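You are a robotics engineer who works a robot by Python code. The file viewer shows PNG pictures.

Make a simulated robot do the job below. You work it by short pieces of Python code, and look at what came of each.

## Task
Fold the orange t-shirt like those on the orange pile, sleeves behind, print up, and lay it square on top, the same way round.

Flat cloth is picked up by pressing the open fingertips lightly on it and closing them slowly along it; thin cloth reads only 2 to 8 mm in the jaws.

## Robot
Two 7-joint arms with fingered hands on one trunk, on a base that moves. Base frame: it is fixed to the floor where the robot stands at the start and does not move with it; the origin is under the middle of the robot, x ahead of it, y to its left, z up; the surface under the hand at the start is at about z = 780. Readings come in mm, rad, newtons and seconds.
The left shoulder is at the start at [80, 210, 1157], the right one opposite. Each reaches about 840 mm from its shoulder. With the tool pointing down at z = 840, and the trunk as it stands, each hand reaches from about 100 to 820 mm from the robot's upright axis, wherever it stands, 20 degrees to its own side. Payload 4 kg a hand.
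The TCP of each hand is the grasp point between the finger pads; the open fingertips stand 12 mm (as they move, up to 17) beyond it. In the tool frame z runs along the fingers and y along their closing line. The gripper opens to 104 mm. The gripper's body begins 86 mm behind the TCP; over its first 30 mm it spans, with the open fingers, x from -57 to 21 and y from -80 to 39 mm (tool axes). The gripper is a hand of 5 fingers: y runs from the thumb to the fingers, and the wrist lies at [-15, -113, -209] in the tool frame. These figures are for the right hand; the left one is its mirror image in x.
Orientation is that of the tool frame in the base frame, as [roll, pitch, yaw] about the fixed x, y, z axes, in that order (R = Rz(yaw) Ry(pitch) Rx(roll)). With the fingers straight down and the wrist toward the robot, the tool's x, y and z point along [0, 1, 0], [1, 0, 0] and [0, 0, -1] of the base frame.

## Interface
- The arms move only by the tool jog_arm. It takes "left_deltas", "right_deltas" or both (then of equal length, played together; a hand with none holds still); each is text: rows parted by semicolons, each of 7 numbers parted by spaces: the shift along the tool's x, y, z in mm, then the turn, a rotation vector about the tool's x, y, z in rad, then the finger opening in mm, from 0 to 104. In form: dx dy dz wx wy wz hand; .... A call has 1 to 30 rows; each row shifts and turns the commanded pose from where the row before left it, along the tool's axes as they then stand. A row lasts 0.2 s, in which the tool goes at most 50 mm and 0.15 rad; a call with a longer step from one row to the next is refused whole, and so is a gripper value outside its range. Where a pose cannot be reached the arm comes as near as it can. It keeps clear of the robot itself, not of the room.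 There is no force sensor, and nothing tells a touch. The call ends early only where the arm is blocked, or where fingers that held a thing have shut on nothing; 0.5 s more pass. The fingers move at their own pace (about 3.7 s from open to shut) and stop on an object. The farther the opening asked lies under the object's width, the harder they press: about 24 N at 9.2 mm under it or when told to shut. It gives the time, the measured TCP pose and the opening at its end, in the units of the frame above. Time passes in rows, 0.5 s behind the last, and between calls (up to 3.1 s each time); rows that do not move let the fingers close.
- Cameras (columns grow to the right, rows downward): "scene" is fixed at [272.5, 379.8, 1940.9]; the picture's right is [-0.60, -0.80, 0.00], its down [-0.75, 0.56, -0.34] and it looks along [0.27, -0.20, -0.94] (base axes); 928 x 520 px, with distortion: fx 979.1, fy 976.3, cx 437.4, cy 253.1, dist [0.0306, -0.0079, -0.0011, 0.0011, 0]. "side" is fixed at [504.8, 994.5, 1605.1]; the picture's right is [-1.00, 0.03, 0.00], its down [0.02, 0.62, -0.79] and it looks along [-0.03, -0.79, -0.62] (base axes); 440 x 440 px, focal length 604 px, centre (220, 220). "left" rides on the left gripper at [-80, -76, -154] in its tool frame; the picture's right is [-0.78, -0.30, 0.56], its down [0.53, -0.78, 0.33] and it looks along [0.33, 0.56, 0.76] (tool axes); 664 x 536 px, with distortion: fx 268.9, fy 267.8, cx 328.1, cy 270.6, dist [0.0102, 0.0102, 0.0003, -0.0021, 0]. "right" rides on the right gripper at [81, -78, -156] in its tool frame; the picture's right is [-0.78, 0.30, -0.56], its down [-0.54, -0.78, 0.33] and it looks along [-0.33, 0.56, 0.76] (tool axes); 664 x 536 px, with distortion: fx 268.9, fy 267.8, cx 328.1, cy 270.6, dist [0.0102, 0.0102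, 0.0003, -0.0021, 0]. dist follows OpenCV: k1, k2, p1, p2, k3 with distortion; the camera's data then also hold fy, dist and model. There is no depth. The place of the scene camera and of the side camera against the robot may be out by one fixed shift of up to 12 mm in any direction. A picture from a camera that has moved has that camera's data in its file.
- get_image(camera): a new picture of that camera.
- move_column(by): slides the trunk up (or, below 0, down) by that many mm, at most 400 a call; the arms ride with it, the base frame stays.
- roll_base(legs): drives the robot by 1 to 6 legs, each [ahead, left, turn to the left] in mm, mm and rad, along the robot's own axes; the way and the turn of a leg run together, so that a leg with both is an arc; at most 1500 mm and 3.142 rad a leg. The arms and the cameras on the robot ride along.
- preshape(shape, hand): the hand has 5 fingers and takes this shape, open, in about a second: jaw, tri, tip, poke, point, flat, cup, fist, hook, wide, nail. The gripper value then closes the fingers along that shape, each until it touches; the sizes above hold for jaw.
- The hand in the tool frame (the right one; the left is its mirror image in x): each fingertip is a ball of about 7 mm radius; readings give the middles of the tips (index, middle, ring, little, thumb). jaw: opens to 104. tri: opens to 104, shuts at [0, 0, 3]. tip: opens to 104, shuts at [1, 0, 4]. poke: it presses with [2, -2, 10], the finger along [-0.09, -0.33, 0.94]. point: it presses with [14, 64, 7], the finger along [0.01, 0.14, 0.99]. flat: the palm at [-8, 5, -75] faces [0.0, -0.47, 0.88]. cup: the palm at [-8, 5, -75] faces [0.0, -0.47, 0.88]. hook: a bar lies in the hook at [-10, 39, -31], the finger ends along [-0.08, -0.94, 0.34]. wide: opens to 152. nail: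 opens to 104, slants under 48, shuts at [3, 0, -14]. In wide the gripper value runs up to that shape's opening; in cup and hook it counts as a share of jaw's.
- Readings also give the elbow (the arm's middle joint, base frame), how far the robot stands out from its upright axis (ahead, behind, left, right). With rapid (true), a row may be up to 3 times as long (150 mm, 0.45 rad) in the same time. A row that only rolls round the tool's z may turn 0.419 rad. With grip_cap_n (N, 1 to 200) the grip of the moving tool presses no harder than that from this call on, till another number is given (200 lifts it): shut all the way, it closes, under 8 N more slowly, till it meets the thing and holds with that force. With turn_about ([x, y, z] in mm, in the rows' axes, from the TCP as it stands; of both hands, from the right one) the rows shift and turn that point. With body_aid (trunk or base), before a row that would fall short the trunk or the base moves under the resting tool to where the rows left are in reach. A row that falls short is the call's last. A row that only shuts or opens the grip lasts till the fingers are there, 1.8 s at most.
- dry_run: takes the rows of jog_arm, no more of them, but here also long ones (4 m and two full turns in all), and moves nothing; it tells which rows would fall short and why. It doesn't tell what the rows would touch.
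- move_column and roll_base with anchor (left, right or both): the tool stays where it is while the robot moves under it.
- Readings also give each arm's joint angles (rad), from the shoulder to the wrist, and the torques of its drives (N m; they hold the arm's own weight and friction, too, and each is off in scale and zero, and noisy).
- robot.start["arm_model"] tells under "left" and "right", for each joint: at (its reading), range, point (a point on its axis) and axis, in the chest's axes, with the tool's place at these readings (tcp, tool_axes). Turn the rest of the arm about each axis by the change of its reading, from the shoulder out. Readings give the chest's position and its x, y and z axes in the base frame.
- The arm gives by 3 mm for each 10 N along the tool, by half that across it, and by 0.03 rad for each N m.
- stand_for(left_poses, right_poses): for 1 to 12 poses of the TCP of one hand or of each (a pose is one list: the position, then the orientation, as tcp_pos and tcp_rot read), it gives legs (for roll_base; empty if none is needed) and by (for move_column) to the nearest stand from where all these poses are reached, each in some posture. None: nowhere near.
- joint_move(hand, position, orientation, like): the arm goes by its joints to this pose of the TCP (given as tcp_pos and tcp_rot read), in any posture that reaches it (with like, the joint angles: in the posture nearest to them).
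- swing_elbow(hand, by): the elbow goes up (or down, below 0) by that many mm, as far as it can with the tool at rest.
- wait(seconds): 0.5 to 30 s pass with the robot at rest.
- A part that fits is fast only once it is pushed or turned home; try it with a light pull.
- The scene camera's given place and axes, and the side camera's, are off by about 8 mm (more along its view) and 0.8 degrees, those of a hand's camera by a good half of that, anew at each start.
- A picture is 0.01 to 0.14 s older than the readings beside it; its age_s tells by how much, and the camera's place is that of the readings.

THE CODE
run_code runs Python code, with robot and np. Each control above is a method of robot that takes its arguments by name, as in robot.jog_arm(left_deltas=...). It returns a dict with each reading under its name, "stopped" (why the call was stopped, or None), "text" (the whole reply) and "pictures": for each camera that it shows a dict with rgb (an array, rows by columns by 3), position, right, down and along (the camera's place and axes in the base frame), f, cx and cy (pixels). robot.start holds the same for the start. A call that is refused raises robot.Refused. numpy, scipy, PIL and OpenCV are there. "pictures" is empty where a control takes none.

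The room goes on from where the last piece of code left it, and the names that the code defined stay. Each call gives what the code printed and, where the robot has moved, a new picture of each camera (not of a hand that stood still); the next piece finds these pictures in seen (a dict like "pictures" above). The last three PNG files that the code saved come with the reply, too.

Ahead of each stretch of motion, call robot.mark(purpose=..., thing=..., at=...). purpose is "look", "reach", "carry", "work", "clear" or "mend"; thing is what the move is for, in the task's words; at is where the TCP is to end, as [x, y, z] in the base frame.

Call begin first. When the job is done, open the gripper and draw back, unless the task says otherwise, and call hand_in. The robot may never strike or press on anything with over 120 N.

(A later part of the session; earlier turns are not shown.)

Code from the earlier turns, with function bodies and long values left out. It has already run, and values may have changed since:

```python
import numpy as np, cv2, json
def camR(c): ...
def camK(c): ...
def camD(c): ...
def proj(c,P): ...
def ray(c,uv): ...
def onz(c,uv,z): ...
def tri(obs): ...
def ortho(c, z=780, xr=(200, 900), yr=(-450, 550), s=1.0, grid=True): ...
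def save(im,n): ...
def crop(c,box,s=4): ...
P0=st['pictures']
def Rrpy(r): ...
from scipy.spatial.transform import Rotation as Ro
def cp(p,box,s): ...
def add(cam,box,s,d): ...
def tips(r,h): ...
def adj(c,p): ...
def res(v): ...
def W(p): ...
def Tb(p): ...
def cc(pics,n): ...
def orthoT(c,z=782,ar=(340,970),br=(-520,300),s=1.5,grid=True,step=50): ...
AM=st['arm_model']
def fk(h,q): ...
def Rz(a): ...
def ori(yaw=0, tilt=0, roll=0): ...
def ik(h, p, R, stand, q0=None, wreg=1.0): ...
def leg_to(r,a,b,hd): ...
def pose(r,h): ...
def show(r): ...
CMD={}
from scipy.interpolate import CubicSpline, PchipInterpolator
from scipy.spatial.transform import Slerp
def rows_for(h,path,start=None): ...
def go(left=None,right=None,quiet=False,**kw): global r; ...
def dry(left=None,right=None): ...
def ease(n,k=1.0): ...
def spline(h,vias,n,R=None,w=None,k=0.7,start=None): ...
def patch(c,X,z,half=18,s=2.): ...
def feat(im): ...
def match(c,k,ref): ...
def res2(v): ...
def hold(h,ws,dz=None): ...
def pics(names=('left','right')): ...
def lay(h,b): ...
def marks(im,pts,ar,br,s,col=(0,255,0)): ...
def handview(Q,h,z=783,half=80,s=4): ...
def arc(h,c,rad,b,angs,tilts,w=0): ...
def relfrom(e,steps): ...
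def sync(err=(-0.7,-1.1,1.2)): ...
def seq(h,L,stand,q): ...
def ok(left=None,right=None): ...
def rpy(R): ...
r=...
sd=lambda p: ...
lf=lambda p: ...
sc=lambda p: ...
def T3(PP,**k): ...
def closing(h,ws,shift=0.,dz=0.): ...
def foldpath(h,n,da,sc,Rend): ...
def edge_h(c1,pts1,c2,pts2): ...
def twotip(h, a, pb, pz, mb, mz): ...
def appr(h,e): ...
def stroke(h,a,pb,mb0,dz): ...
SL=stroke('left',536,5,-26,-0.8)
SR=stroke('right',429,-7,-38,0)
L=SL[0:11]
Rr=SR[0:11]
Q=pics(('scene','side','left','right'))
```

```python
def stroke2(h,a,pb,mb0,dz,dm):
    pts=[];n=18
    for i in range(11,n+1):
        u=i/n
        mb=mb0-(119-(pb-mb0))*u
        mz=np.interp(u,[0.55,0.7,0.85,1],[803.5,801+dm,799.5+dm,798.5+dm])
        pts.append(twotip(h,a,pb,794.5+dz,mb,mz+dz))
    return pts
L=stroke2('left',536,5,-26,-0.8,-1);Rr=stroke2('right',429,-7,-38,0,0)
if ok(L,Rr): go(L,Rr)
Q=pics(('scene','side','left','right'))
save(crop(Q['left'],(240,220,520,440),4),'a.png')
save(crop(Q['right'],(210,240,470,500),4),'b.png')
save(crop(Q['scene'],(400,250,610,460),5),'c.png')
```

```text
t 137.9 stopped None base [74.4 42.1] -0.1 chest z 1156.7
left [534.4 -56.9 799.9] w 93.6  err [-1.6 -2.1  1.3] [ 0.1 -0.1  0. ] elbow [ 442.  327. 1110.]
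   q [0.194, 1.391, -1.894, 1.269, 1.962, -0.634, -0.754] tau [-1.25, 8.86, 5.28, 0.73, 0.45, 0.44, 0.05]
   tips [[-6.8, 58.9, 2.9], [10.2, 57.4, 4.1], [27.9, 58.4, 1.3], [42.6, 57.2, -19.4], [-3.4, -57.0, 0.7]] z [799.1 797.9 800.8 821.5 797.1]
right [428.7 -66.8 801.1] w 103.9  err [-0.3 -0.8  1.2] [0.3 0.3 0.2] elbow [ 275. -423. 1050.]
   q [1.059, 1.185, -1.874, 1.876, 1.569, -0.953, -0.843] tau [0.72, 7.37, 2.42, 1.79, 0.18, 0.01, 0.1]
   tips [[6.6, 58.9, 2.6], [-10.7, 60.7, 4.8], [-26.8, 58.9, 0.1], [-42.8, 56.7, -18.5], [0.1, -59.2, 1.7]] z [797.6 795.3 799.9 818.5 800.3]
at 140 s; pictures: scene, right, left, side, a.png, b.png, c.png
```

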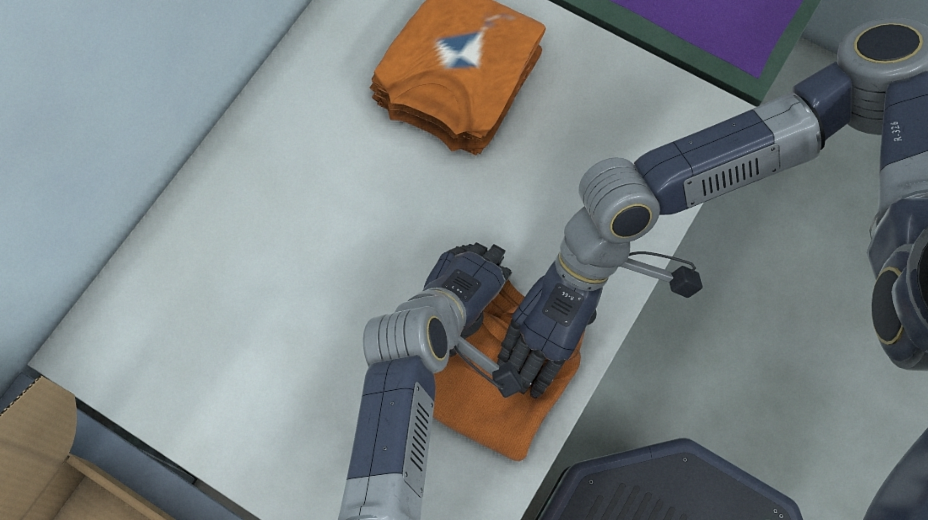

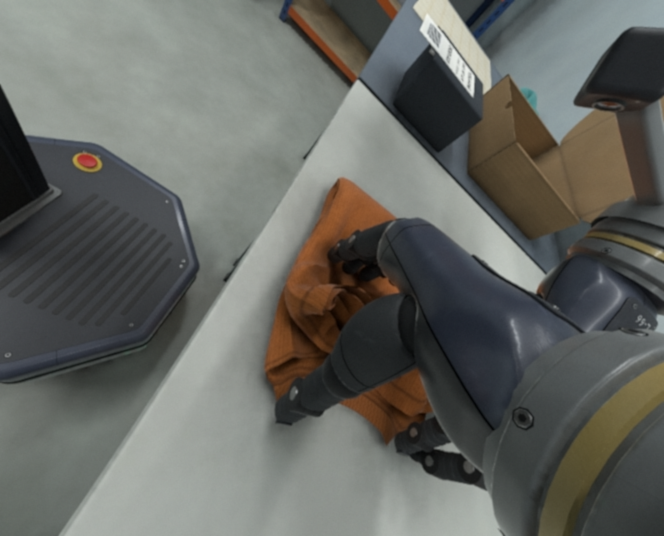

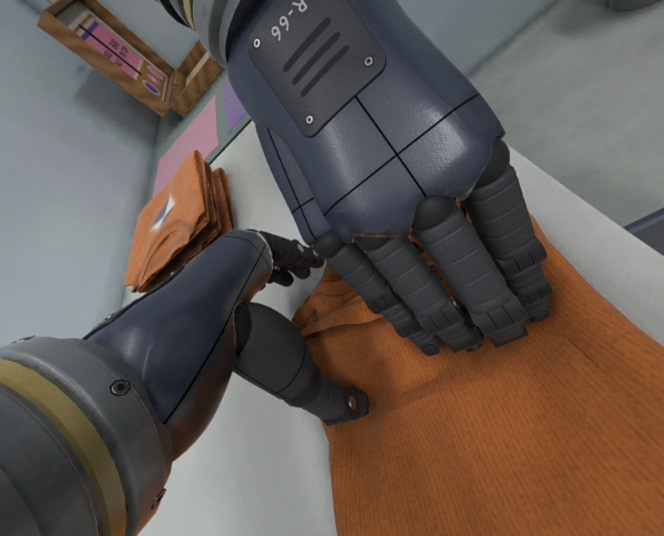

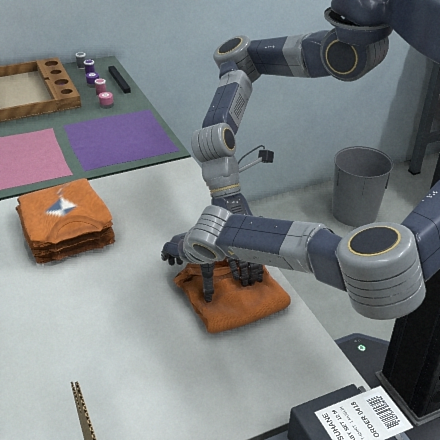

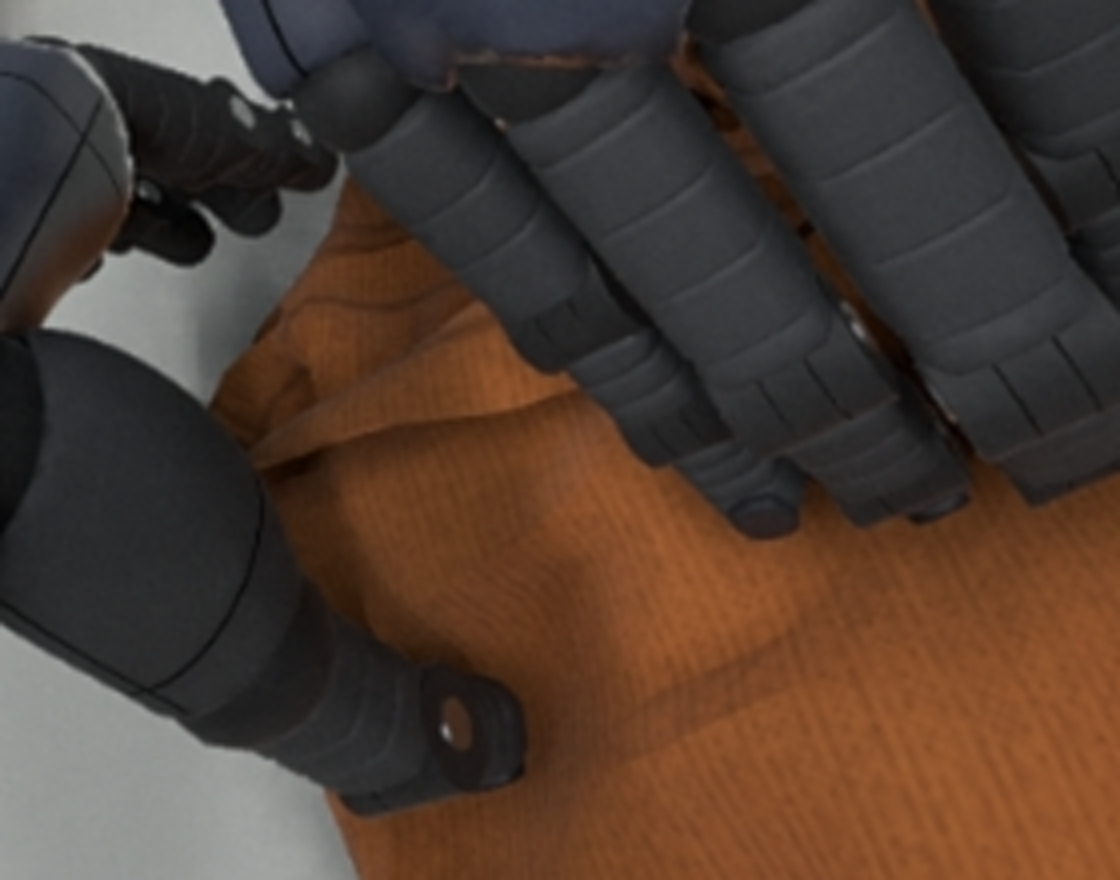

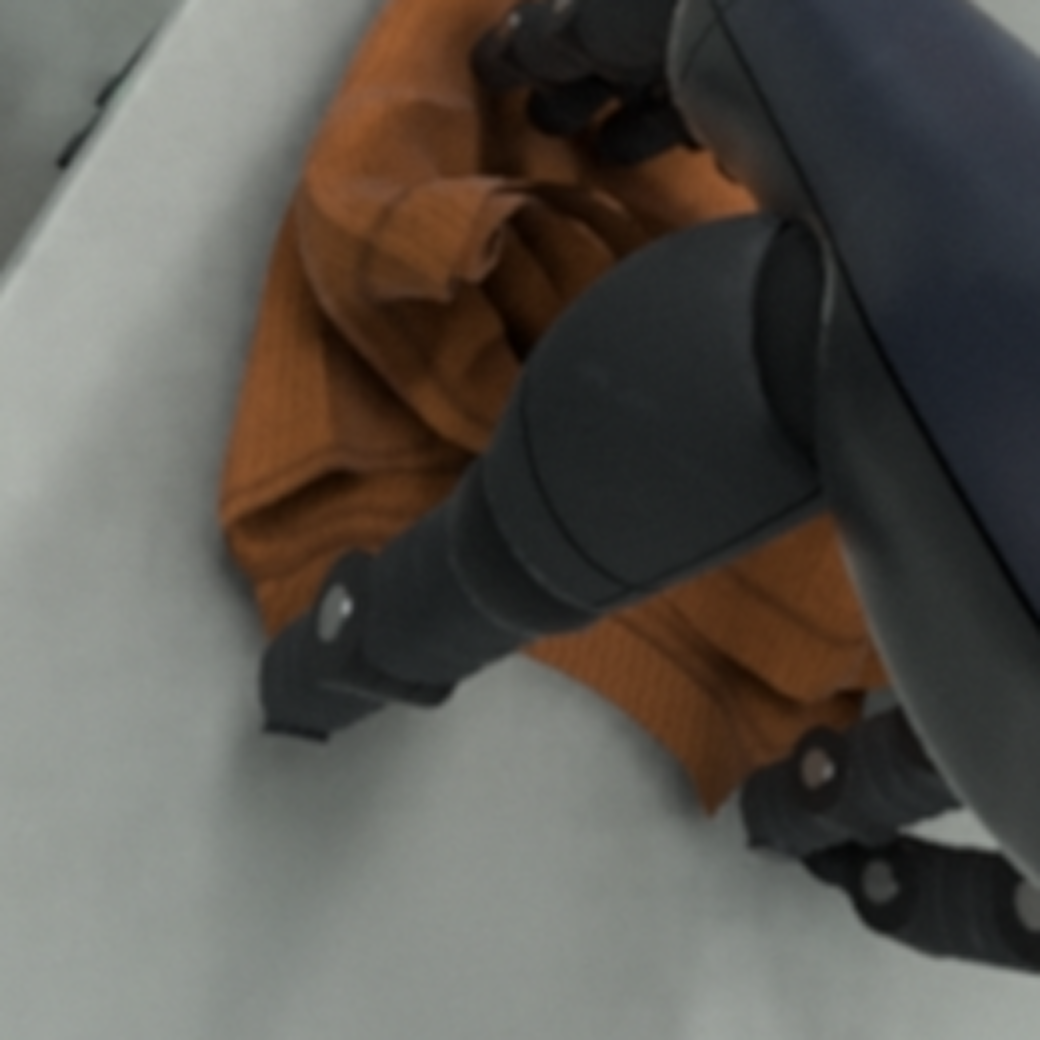

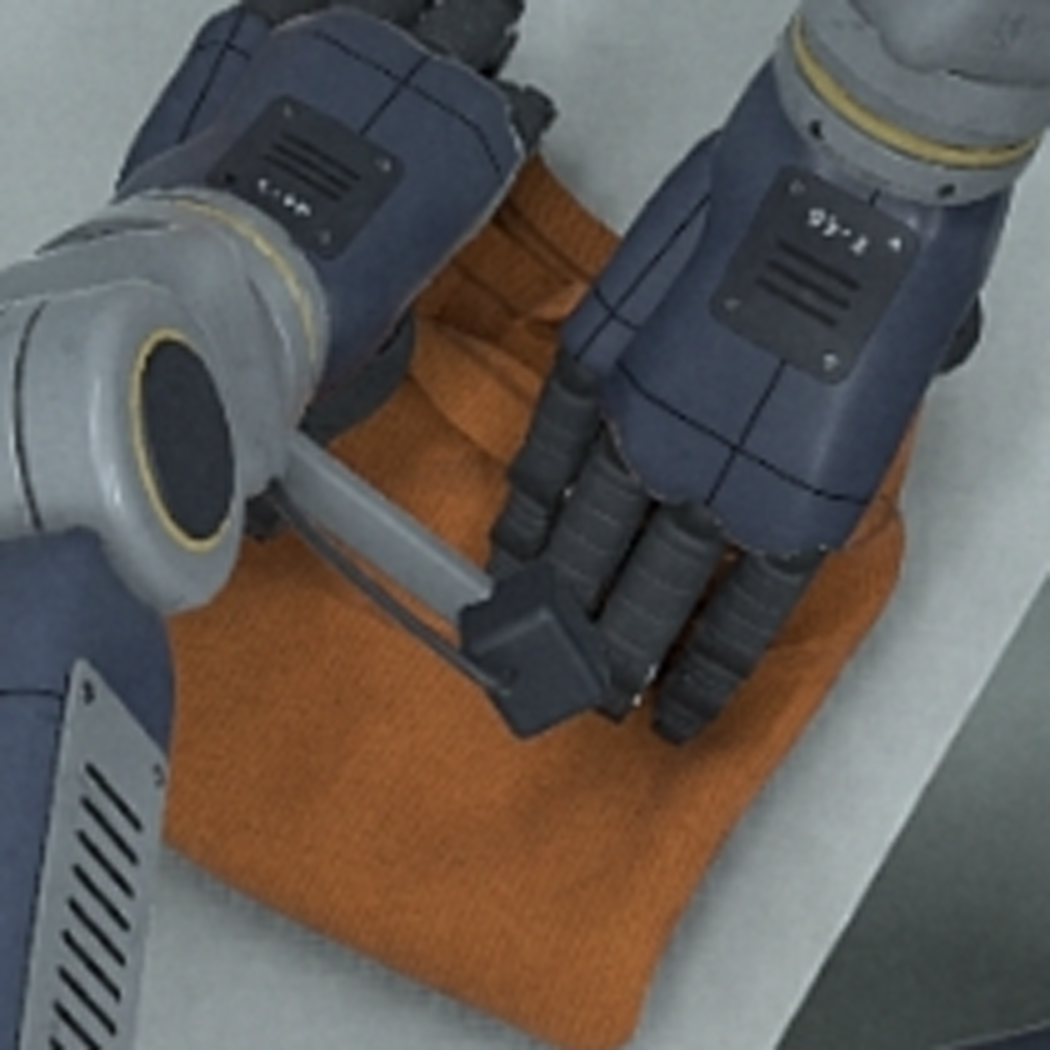

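```python
robot.mark(purpose='work',thing='orange t-shirt (smooth the near hem corner)',at=W((427,-160,803)).tolist())
def fingertip_path(h,a,pts,n,w0,w1,side):
    # path of the +b side tip centre (b,z); level hand; opening goes w0->w1
    P=np.array(pts,float);s=np.r_[0,np.cumsum(np.linalg.norm(np.diff(P,axis=0),axis=1))];s/=s[-1]
    f=PchipInterpolator(s,P);out=[]
    for u in ease(n,0.5):
        w=w0+(w1-w0)*u;b,z=f(u);span=w+15.5
        out.append(twotip(h,np.interp(u,[0,0.3,1],[CMD[h][0][0],a,a]),b,z,b-span*np.cos(np.radians(side)),z+span*np.sin(np.radians(side))))
    return out
Rr=fingertip_path('right',426,[(-7,794.5),(-11,801.5),(-25,804),(-45,805),(-66,811),(-85,808),(-98,801),(-103,797)],16,103.6,90,4)
if ok(None,Rr): go(None,Rr)
Q=pics(('scene','side','left','right'))
save(crop(Q['left'],(240,220,520,440),4),'a.png')
save(crop(Q['right'],(210,140,470,400),4),'b.png')
save(crop(Q['scene'],(400,250,610,460),5),'c.png')
```

```text
t 145.4 stopped None base [74.4 42. ] -0.1 chest z 1157.2
left [534.2 -57.4 799.9] w 92.6  err [-1.8 -2.6  1.3] [ 0.1 -0.1  0.1] elbow [ 442.  327. 1110.]
   q [0.194, 1.391, -1.894, 1.271, 1.962, -0.632, -0.752] tau [-0.3, 8.95, 5.51, 0.45, 0.28, 0.51, -0.05]
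   tips [[-6.8, 58.9, 2.9], [10.2, 57.4, 4.1], [27.9, 58.4, 1.3], [42.6, 57.2, -19.4], [-0.4, -55.5, 1.1]] z [799.1 797.9 800.8 821.5 796.8]
right [ 425.9 -156.6  803.8] w 88.6  err [-0.1 -1.5 -0.3] [-0.2 -0.   0.1] elbow [ 213. -450. 1068.]
   q [1.299, 1.248, -1.876, 1.855, 1.698, -1.068, -1.112] tau [0.5, 7.69, 3.0, 2.32, 0.58, 0.05, 0.22]
   tips [[5.4, 52.4, 3.5], [-10.4, 53.1, 4.0], [-28.2, 53.0, 0.6], [-42.7, 50.3, -16.1], [0.2, -53.4, 2.8]] z [797.3 796.8 800.2 817.  804.1]
at 148 s; pictures: scene, right, side, a.png, b.png, c.png
```

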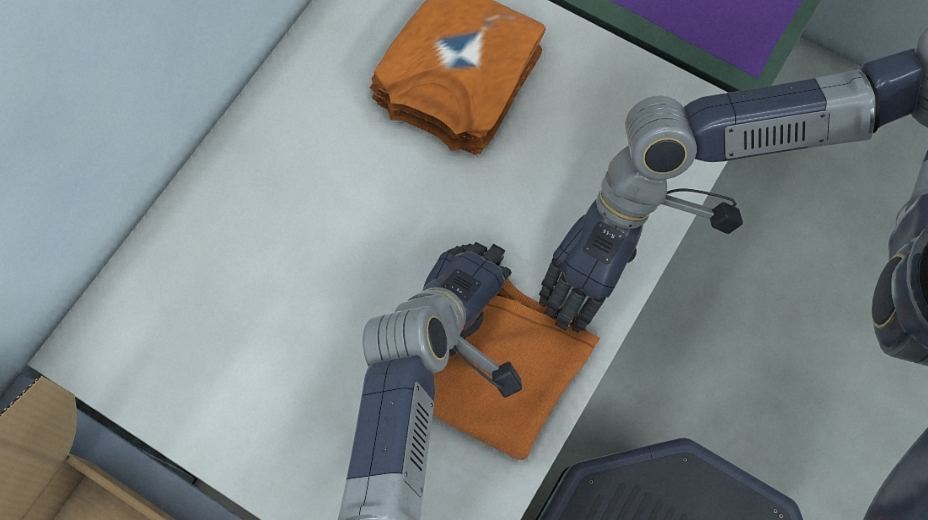

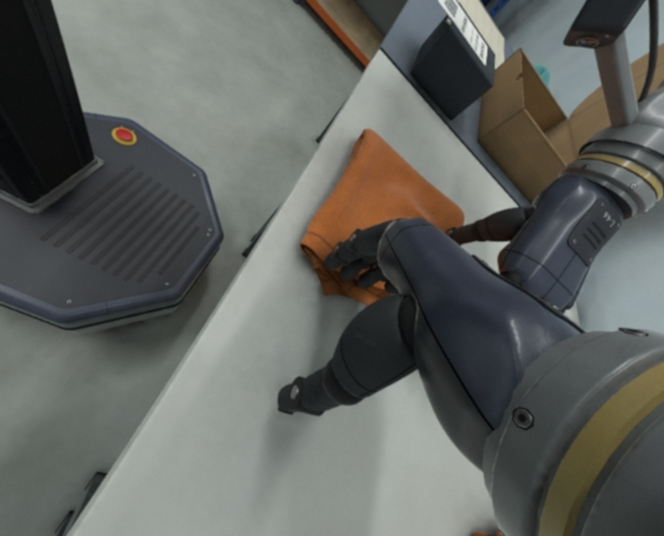

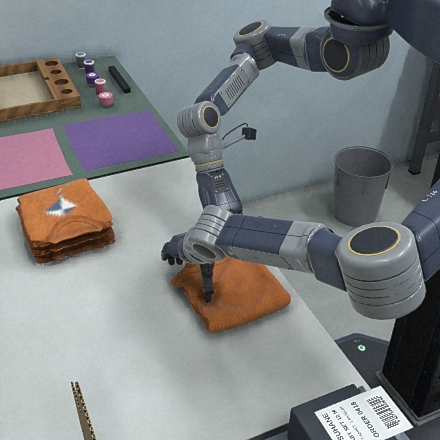

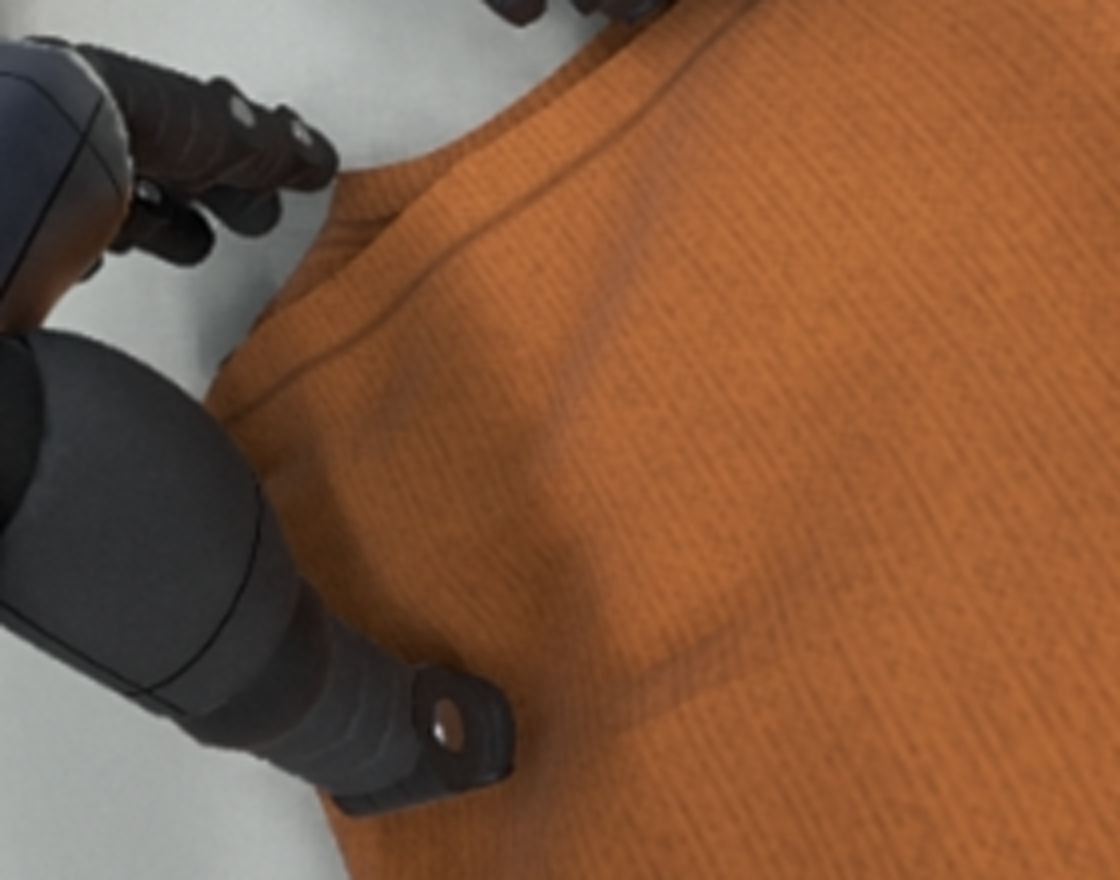

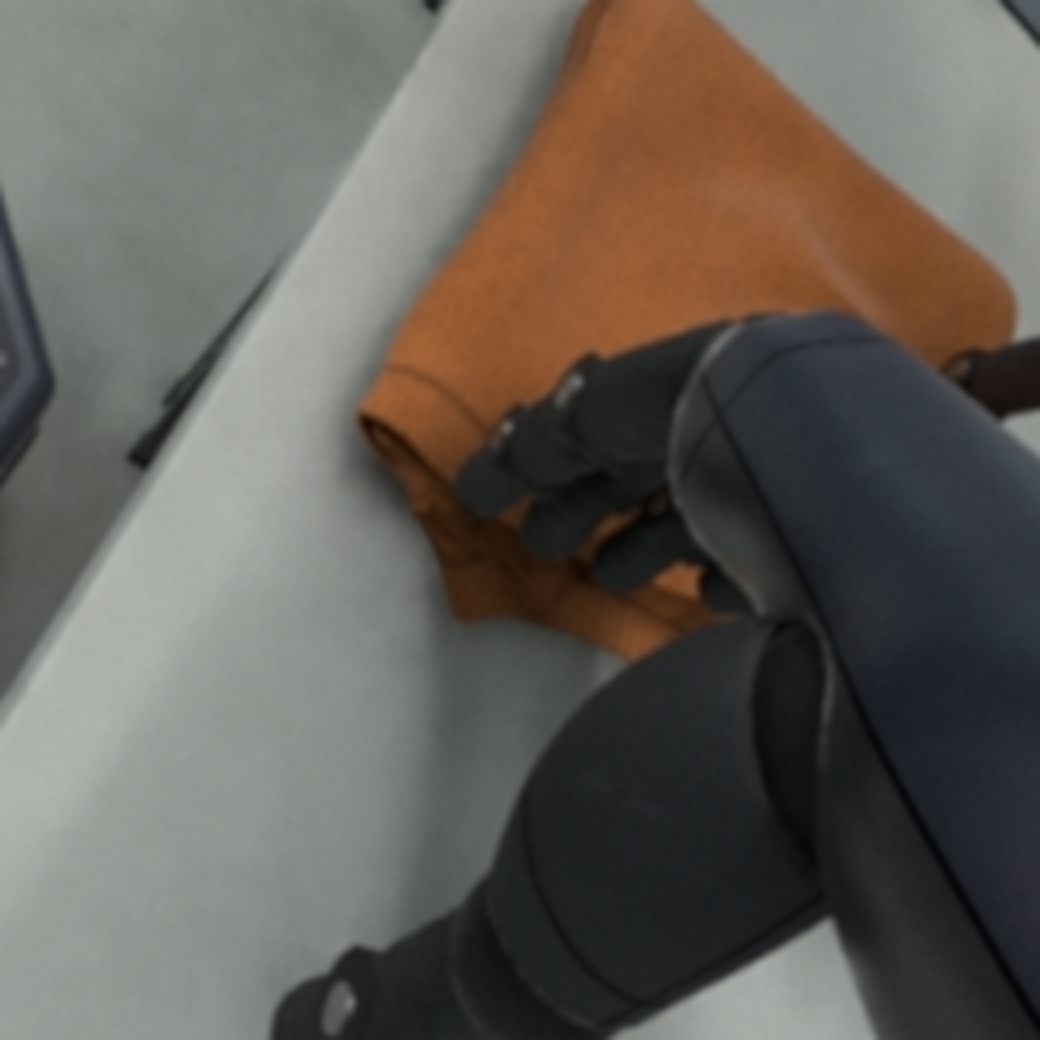

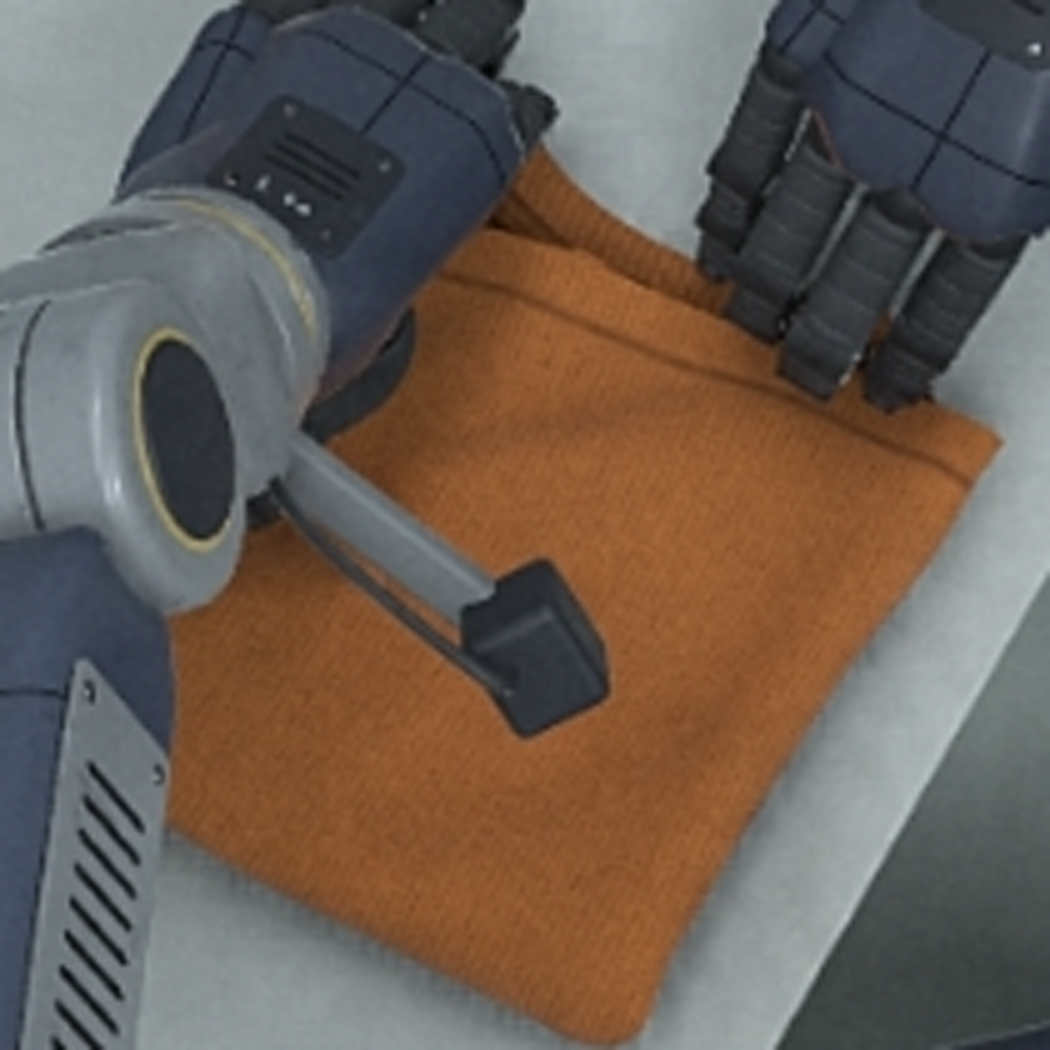

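```python
save(orthoT(cc(Q,'scene'),797,(360,620),(-160,120),3.5,step=20),'a.png')
save(orthoT(cc(Q,'left'),797,(360,620),(-160,120),3.5,step=20),'b.png')
save(orthoT(cc(Q,'side'),797,(360,620),(-160,120),3.5,step=20),'c.png')
```

```text
at 148 s; pictures: a.png, b.png, c.png
```

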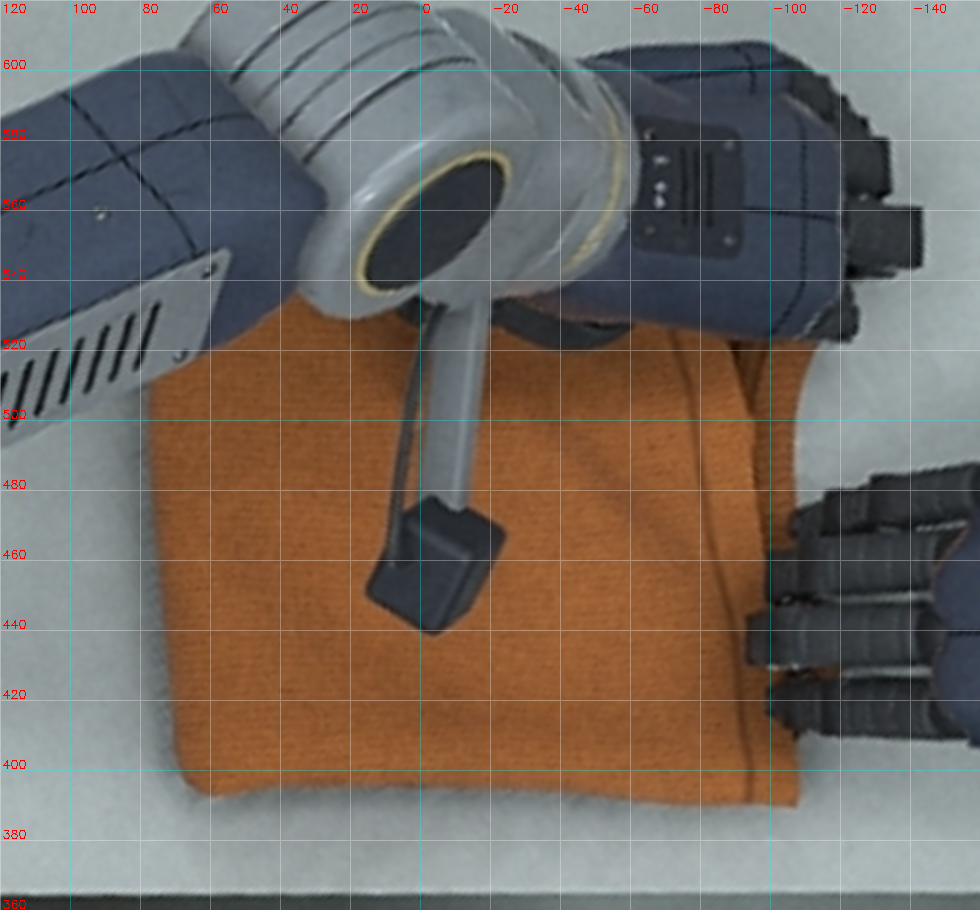

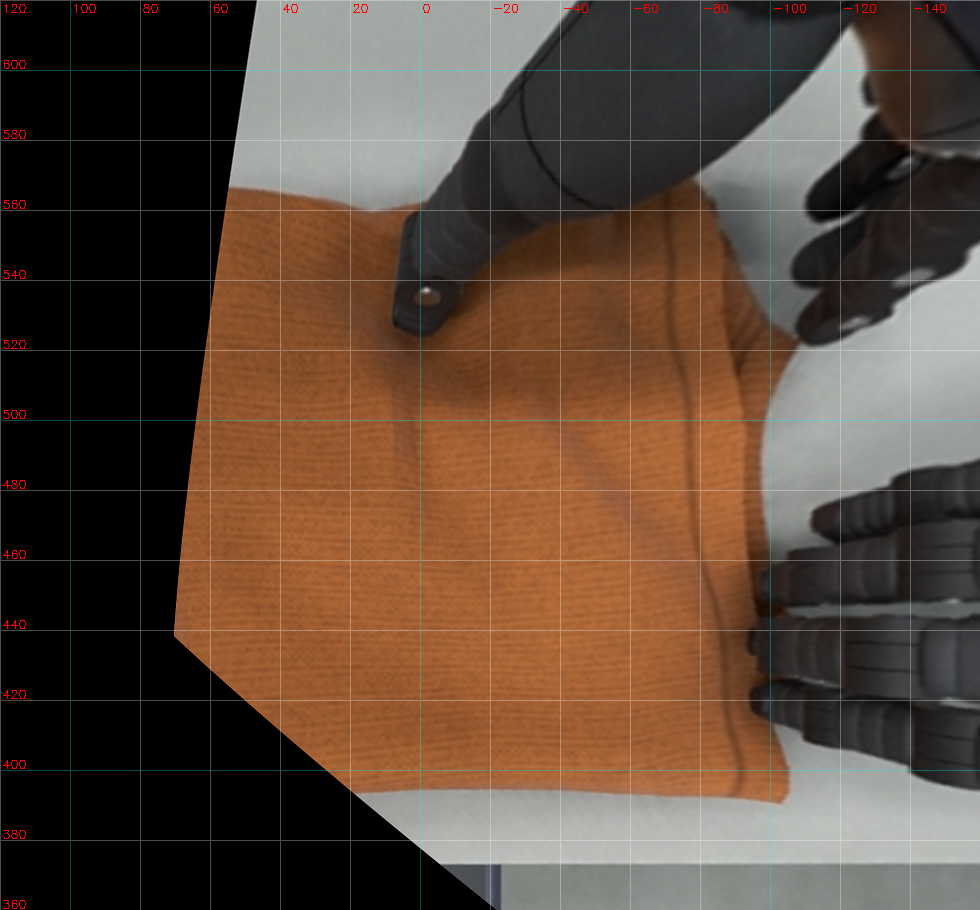

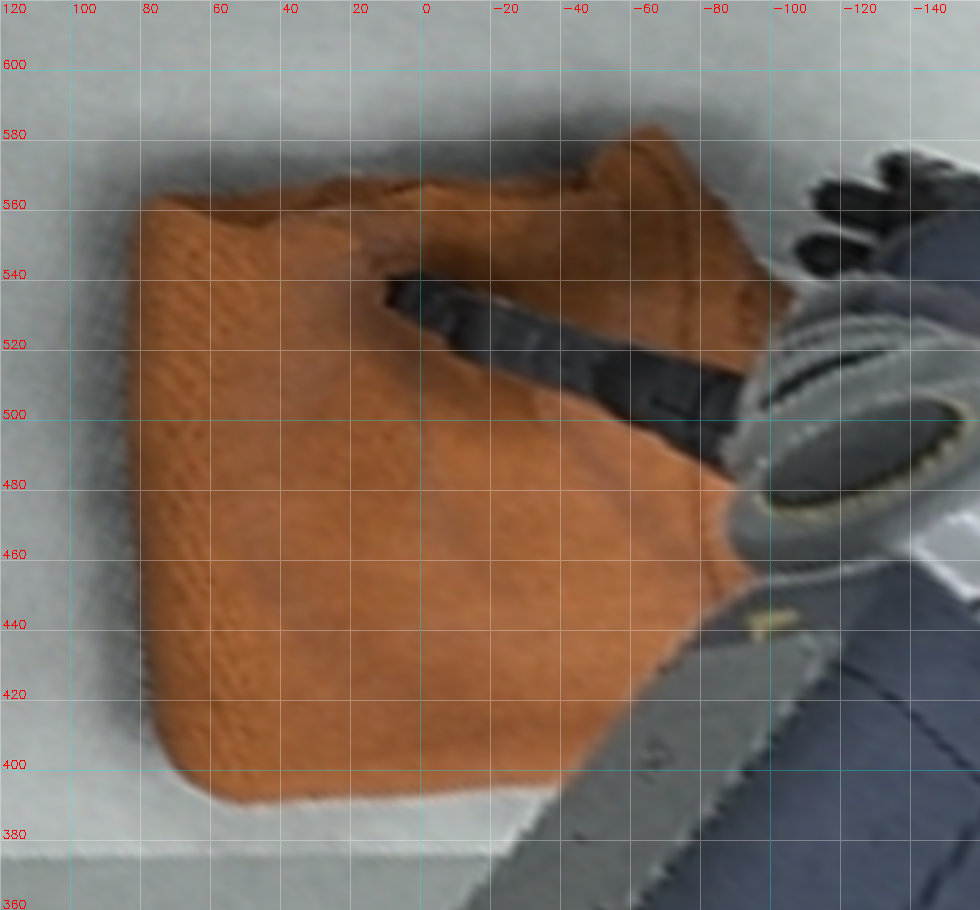

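```python
print(r['text'])
for h in('left','right'): print(h,AM[h]['range'])
save(np.hstack([P0['left']['rgb'],P0['right']['rgb']]),'a.png')
save(orthoT(cc(Q,'side'),782,(300,1000),(-1200,-150),1.0),'b.png')
save(np.hstack([Q['left']['rgb'],Q['right']['rgb']]),'c.png')
```

```text
clock: 145.4
left_tcp_pos: [517.8, 143.3, 799.9]
left_tcp_rot: [3.105, -0.002, 0.379]
left_grip_width: 92.6
left_shape: jaw
left_fingertips: [[-6.8, 58.9, 2.9], [10.2, 57.4, 4.1], [27.9, 58.4, 1.3], [42.6, 57.2, -19.4], [-0.4, -55.5, 1.1]]
left_joint angles: [0.194, 1.391, -1.894, 1.271, 1.962, -0.632, -0.752]
left_joint torques: [-0.3, 8.95, 5.51, 0.45, 0.28, 0.51, -0.05]
left_elbow: [291.0, 467.0, 1110.0]
right_tcp_pos: [453.6, 11.2, 803.8]
right_tcp_rot: [-3.084, 0.0, -2.763]
right_grip_width: 88.6
right_shape: jaw
right_fingertips: [[5.4, 52.4, 3.5], [-10.4, 53.1, 4.0], [-28.2, 53.0, 0.6], [-42.7, 50.3, -16.1], [0.2, -53.4, 2.8]]
right_joint angles: [1.299, 1.248, -1.876, 1.855, 1.698, -1.068, -1.112]
right_joint torques: [0.5, 7.69, 3.0, 2.32, 0.58, 0.05, 0.22]
right_elbow: [364.0, -340.0, 1068.0]
right joints allow a turn about the tool's z of: [3.665, -2.793]
trunk travel left (down, up): [-532.0, 308.0]
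robot x, y, heading: [53.7, 66.4, 0.376]
stands out: [530.0, 270.0, 360.0, 560.0]
chest position: [57.0, 65.9, 1157.2]
chest axes: [[0.9301, 0.3672, -0.0022], [-0.3672, 0.9301, 0.0009], [0.0024, 0.0, 1.0]]
left [[-1.8675, 1.8675], [-1.15192, 2.16421], [-2.56563, 2.56563], [0.03491, 2.56563], [-2.86234, 2.86234], [-2.00713, 2.00713], [-3.00197, 3.00197]]
right [[-1.8675, 1.8675], [-1.15192, 2.16421], [-2.56563, 2.56563], [0.03491, 2.56563], [-2.86234, 2.86234], [-2.00713, 2.00713], [-3.00197, 3.00197]]
at 148 s; pictures: a.png, b.png, c.png
```

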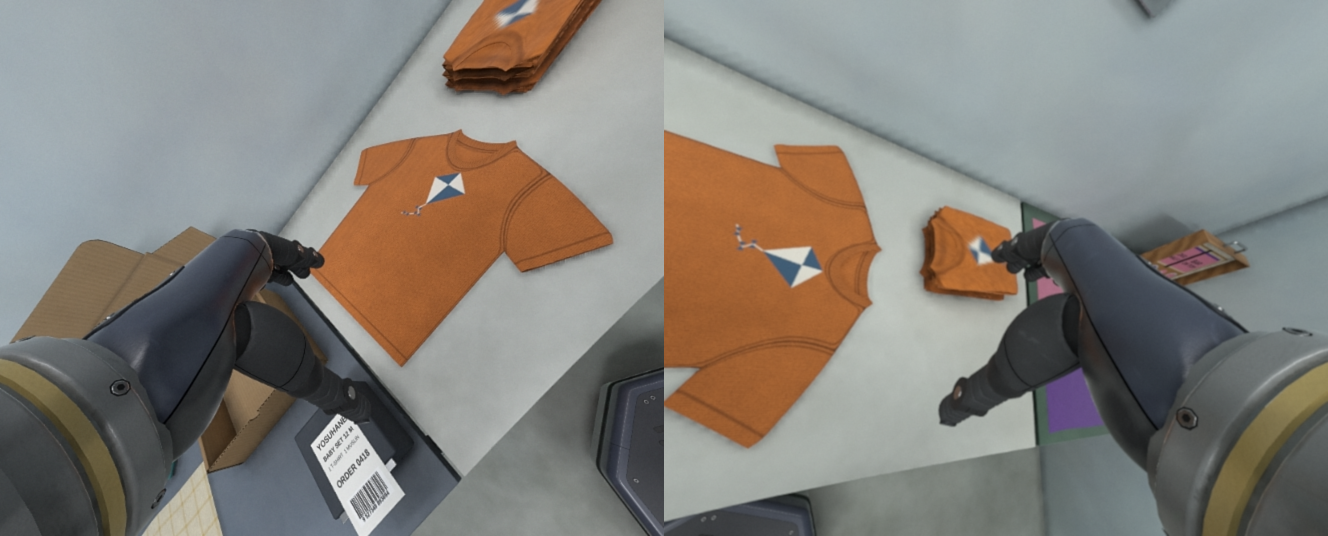

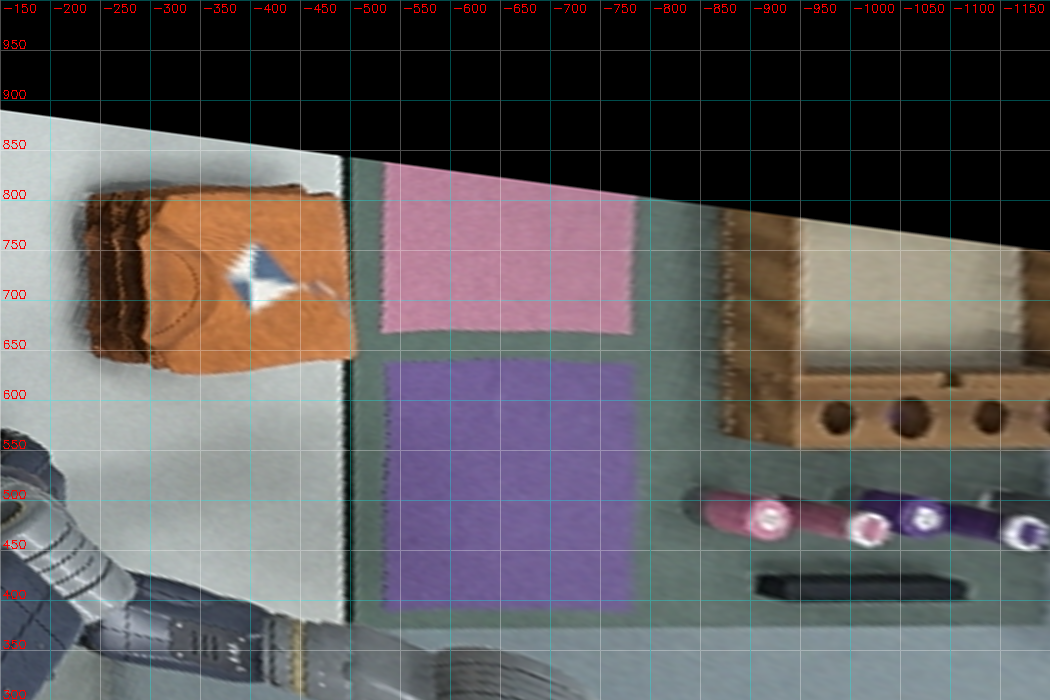

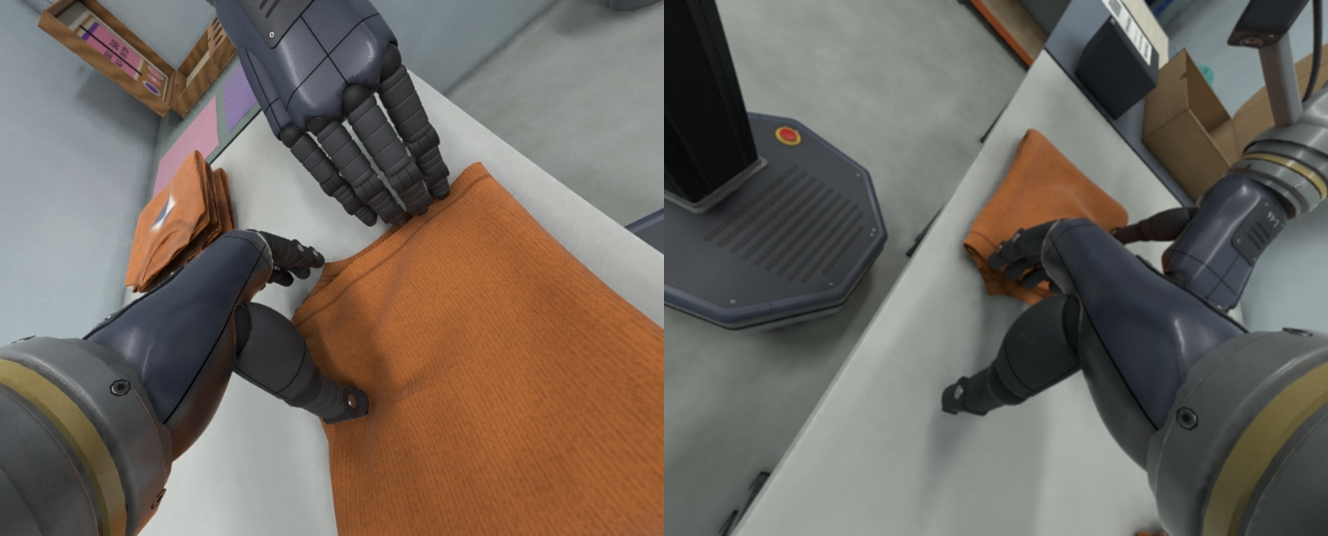

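```python
c=cc(Q,'right');print(Tb(c['position']))
save(crop(Q['right'],(0,380,200,536),5),'a.png')
save(orthoT(c,20,(-300,520),(-800,500),0.9),'b.png')
save(orthoT(c,200,(-300,520),(-800,500),0.9),'c.png')
```

```text
[ 348.145 -223.413  966.862]
at 148 s; pictures: a.png, b.png, c.png
```

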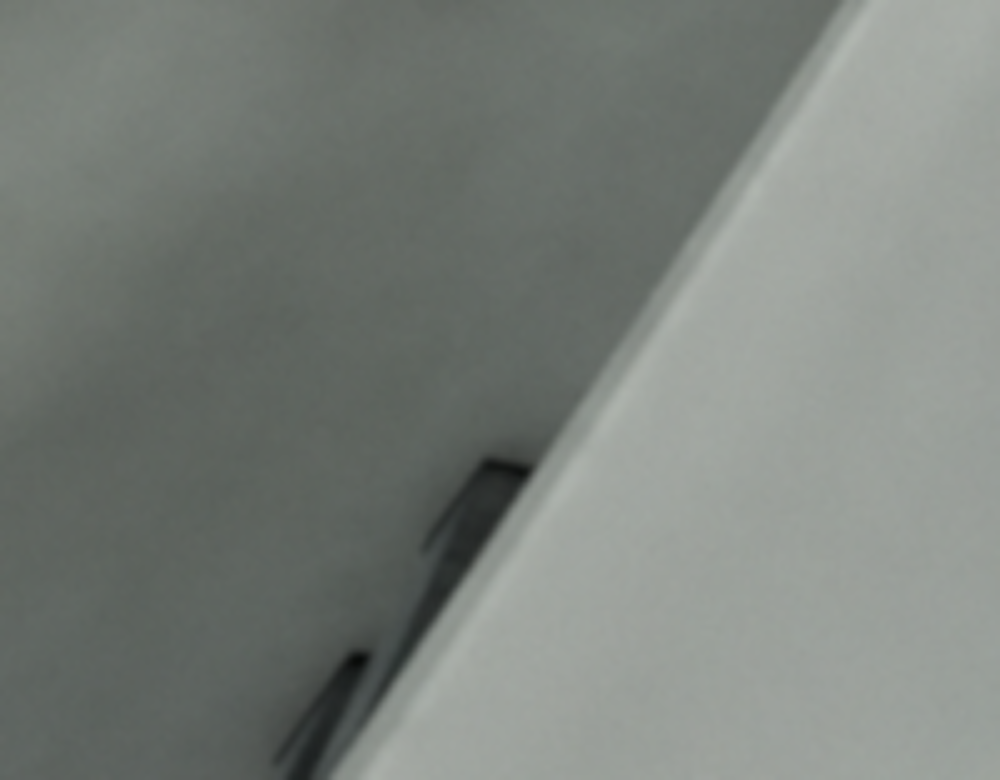

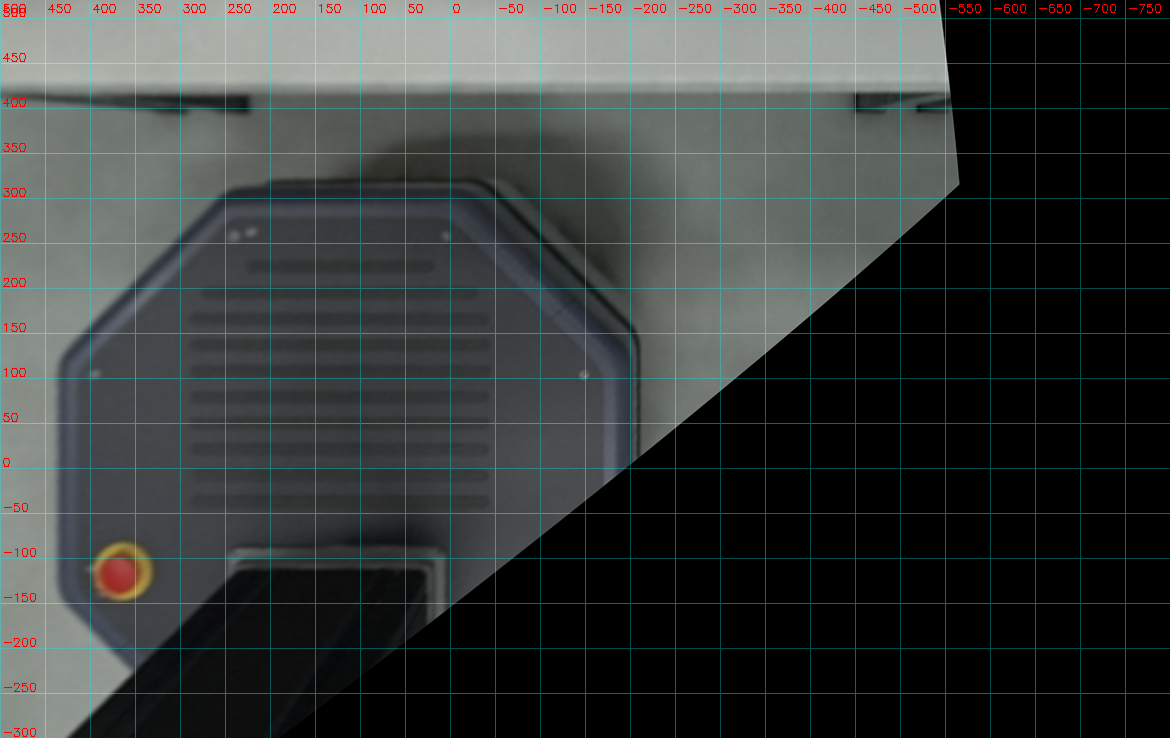

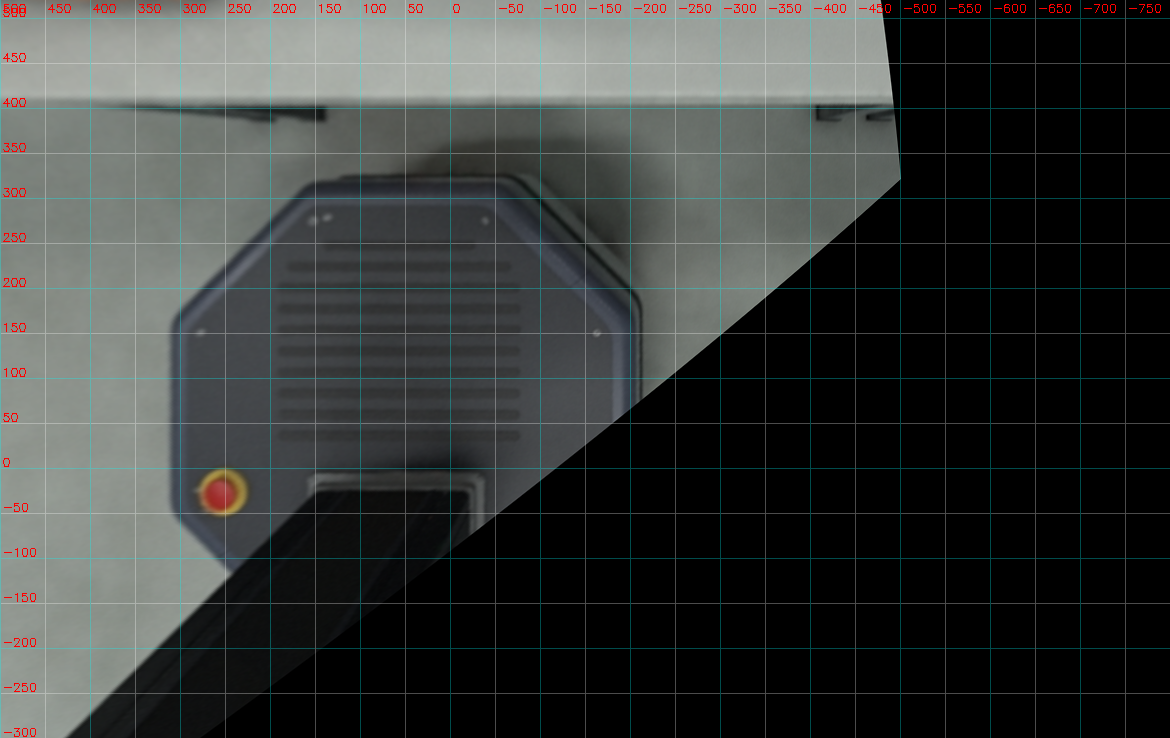

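```python
def clear_leg(a,b,hd):
    best=1e9
    for pt in [(395,-450),(430,-450),(395,-485),(395,-518),(395,225),(430,225)]:
        d=np.array(pt)-np.array([a,b]);
        s=max(d@np.array([np.cos(np.radians(hd+45*k)),np.sin(np.radians(hd+45*k))]) for k in range(8))-253
        best=min(best,s)
    return best
def placeposes(th=50,roll=0):
    out=[]
    for b,z,t in[(-255,1030,10),(-330,950,30),(-410,852,th),(-455,875,th)]:
        out.append(((np.array([785,b+2,z]),ori(-90,-t,roll)),(np.array([671,b-3,z]),ori(90,t,-roll))))
    return out
def wristpt(p,R,h): return p+R@np.array([15 if h=='left' else -15,-113,-209])
res=[]
for a in(130,150,170,190):
  for b in range(-360,-160,20):
    for hd in range(-45,6,5):
      cl=clear_leg(a,b,hd)
      if cl<35: continue
      for cz in(1060,1157):
        sl=np.array([a,b,cz])+Rz(hd)@np.array([80,210,0]);sr=np.array([a,b,cz])+Rz(hd)@np.array([80,-210,0])
        dl=max(np.linalg.norm(wristpt(*P[0],'left')-sl) for P in placeposes());dr=max(np.linalg.norm(wristpt(*P[1],'right')-sr) for P in placeposes())
        res.append((round(max(dl,dr)),round(dl),round(dr),a,b,hd,cz,round(cl)))
res.sort()
for x in res[:12]: print(x)
for x in [x for x in res if x[3]<=150][:6]: print(x)
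for x in [x for x in res if x[6]==1157][:6]: print(x)
```

```text
(614, 603, 614, 190, -240, -35, 1060, 35)
(622, 617, 622, 190, -220, -35, 1060, 47)
(622, 622, 606, 170, -260, -30, 1060, 37)
(624, 624, 618, 150, -280, -30, 1060, 44)
(625, 603, 625, 170, -260, -35, 1060, 40)
(627, 615, 627, 130, -320, -30, 1060, 41)
(630, 627, 630, 130, -300, -30, 1060, 51)
(632, 617, 632, 170, -240, -35, 1060, 52)
(632, 632, 630, 190, -200, -35, 1060, 58)
(633, 584, 633, 190, -240, -40, 1060, 39)
(634, 634, 609, 130, -320, -25, 1060, 42)
(635, 624, 635, 170, -260, -30, 1157, 37)
(624, 624, 618, 150, -280, -30, 1060, 44)
(627, 615, 627, 130, -320, -30, 1060, 41)
(630, 627, 630, 130, -300, -30, 1060, 51)
(634, 634, 609, 130, -320, -25, 1060, 42)
(636, 636, 636, 130, -320, -25, 1157, 42)
(637, 605, 637, 150, -280, -35, 1060, 45)
(635, 624, 635, 170, -260, -30, 1157, 37)
(636, 636, 636, 130, -320, -25, 1157, 42)
(638, 638, 632, 190, -220, -30, 1157, 40)
(642, 605, 642, 190, -240, -35, 1157, 35)
(642, 638, 642, 170, -240, -30, 1157, 47)
(645, 645, 628, 150, -280, -25, 1157, 41)
at 148 s; pictures: none, as the robot has not moved
```

```python
for ro in(15,-15):
    print(ro,wristpt(np.zeros(3),ori(-90,0,ro),'left').round(0),wristpt(np.zeros(3),ori(90,0,ro),'right').round(0))
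# shoulder / wrist points from the arm model
for h in('left','right'):
    q=np.array(r[h+'_joint angles']);p,R,pts=fk(h,q);print(h,pts.round(0).tolist(),(R.T@(pts[-1]-p)).round(0),(R.T@(pts[-2]-p)).round(0))
    qq=q.copy();qq[3]=0.035;print(np.linalg.norm(fk(h,qq)[2][-1]-fk(h,qq)[2][1]))
    qq[3]=0.5;print(np.linalg.norm(fk(h,qq)[2][-1]-fk(h,qq)[2][1]))
```

```text
15 [-40. 113. 206.] [  69. -113.  198.]
-15 [ 69. 113. 198.] [ -40. -113.  206.]
left [[78.0, 208.0, 71.0], [78.0, 208.0, 1.0], [165.0, 225.0, -15.0], [365.0, 284.0, -46.0], [386.0, 194.0, -78.0], [469.0, 22.0, -150.0], [470.0, -22.0, -205.0]] [  15.  -71. -153.] [  15. -114. -209.]
656.7419164254808
624.1577408816643
right [[78.0, -212.0, 70.0], [78.0, -212.0, -0.0], [101.0, -294.0, -29.0], [136.0, -493.0, -90.0], [202.0, -421.0, -100.0], [362.0, -300.0, -137.0], [363.0, -261.0, -195.0]] [ -15.  -71. -153.] [ -15. -113. -209.]
635.7678939447447
605.4966251260307
at 148 s; pictures: none, as the robot has not moved
```

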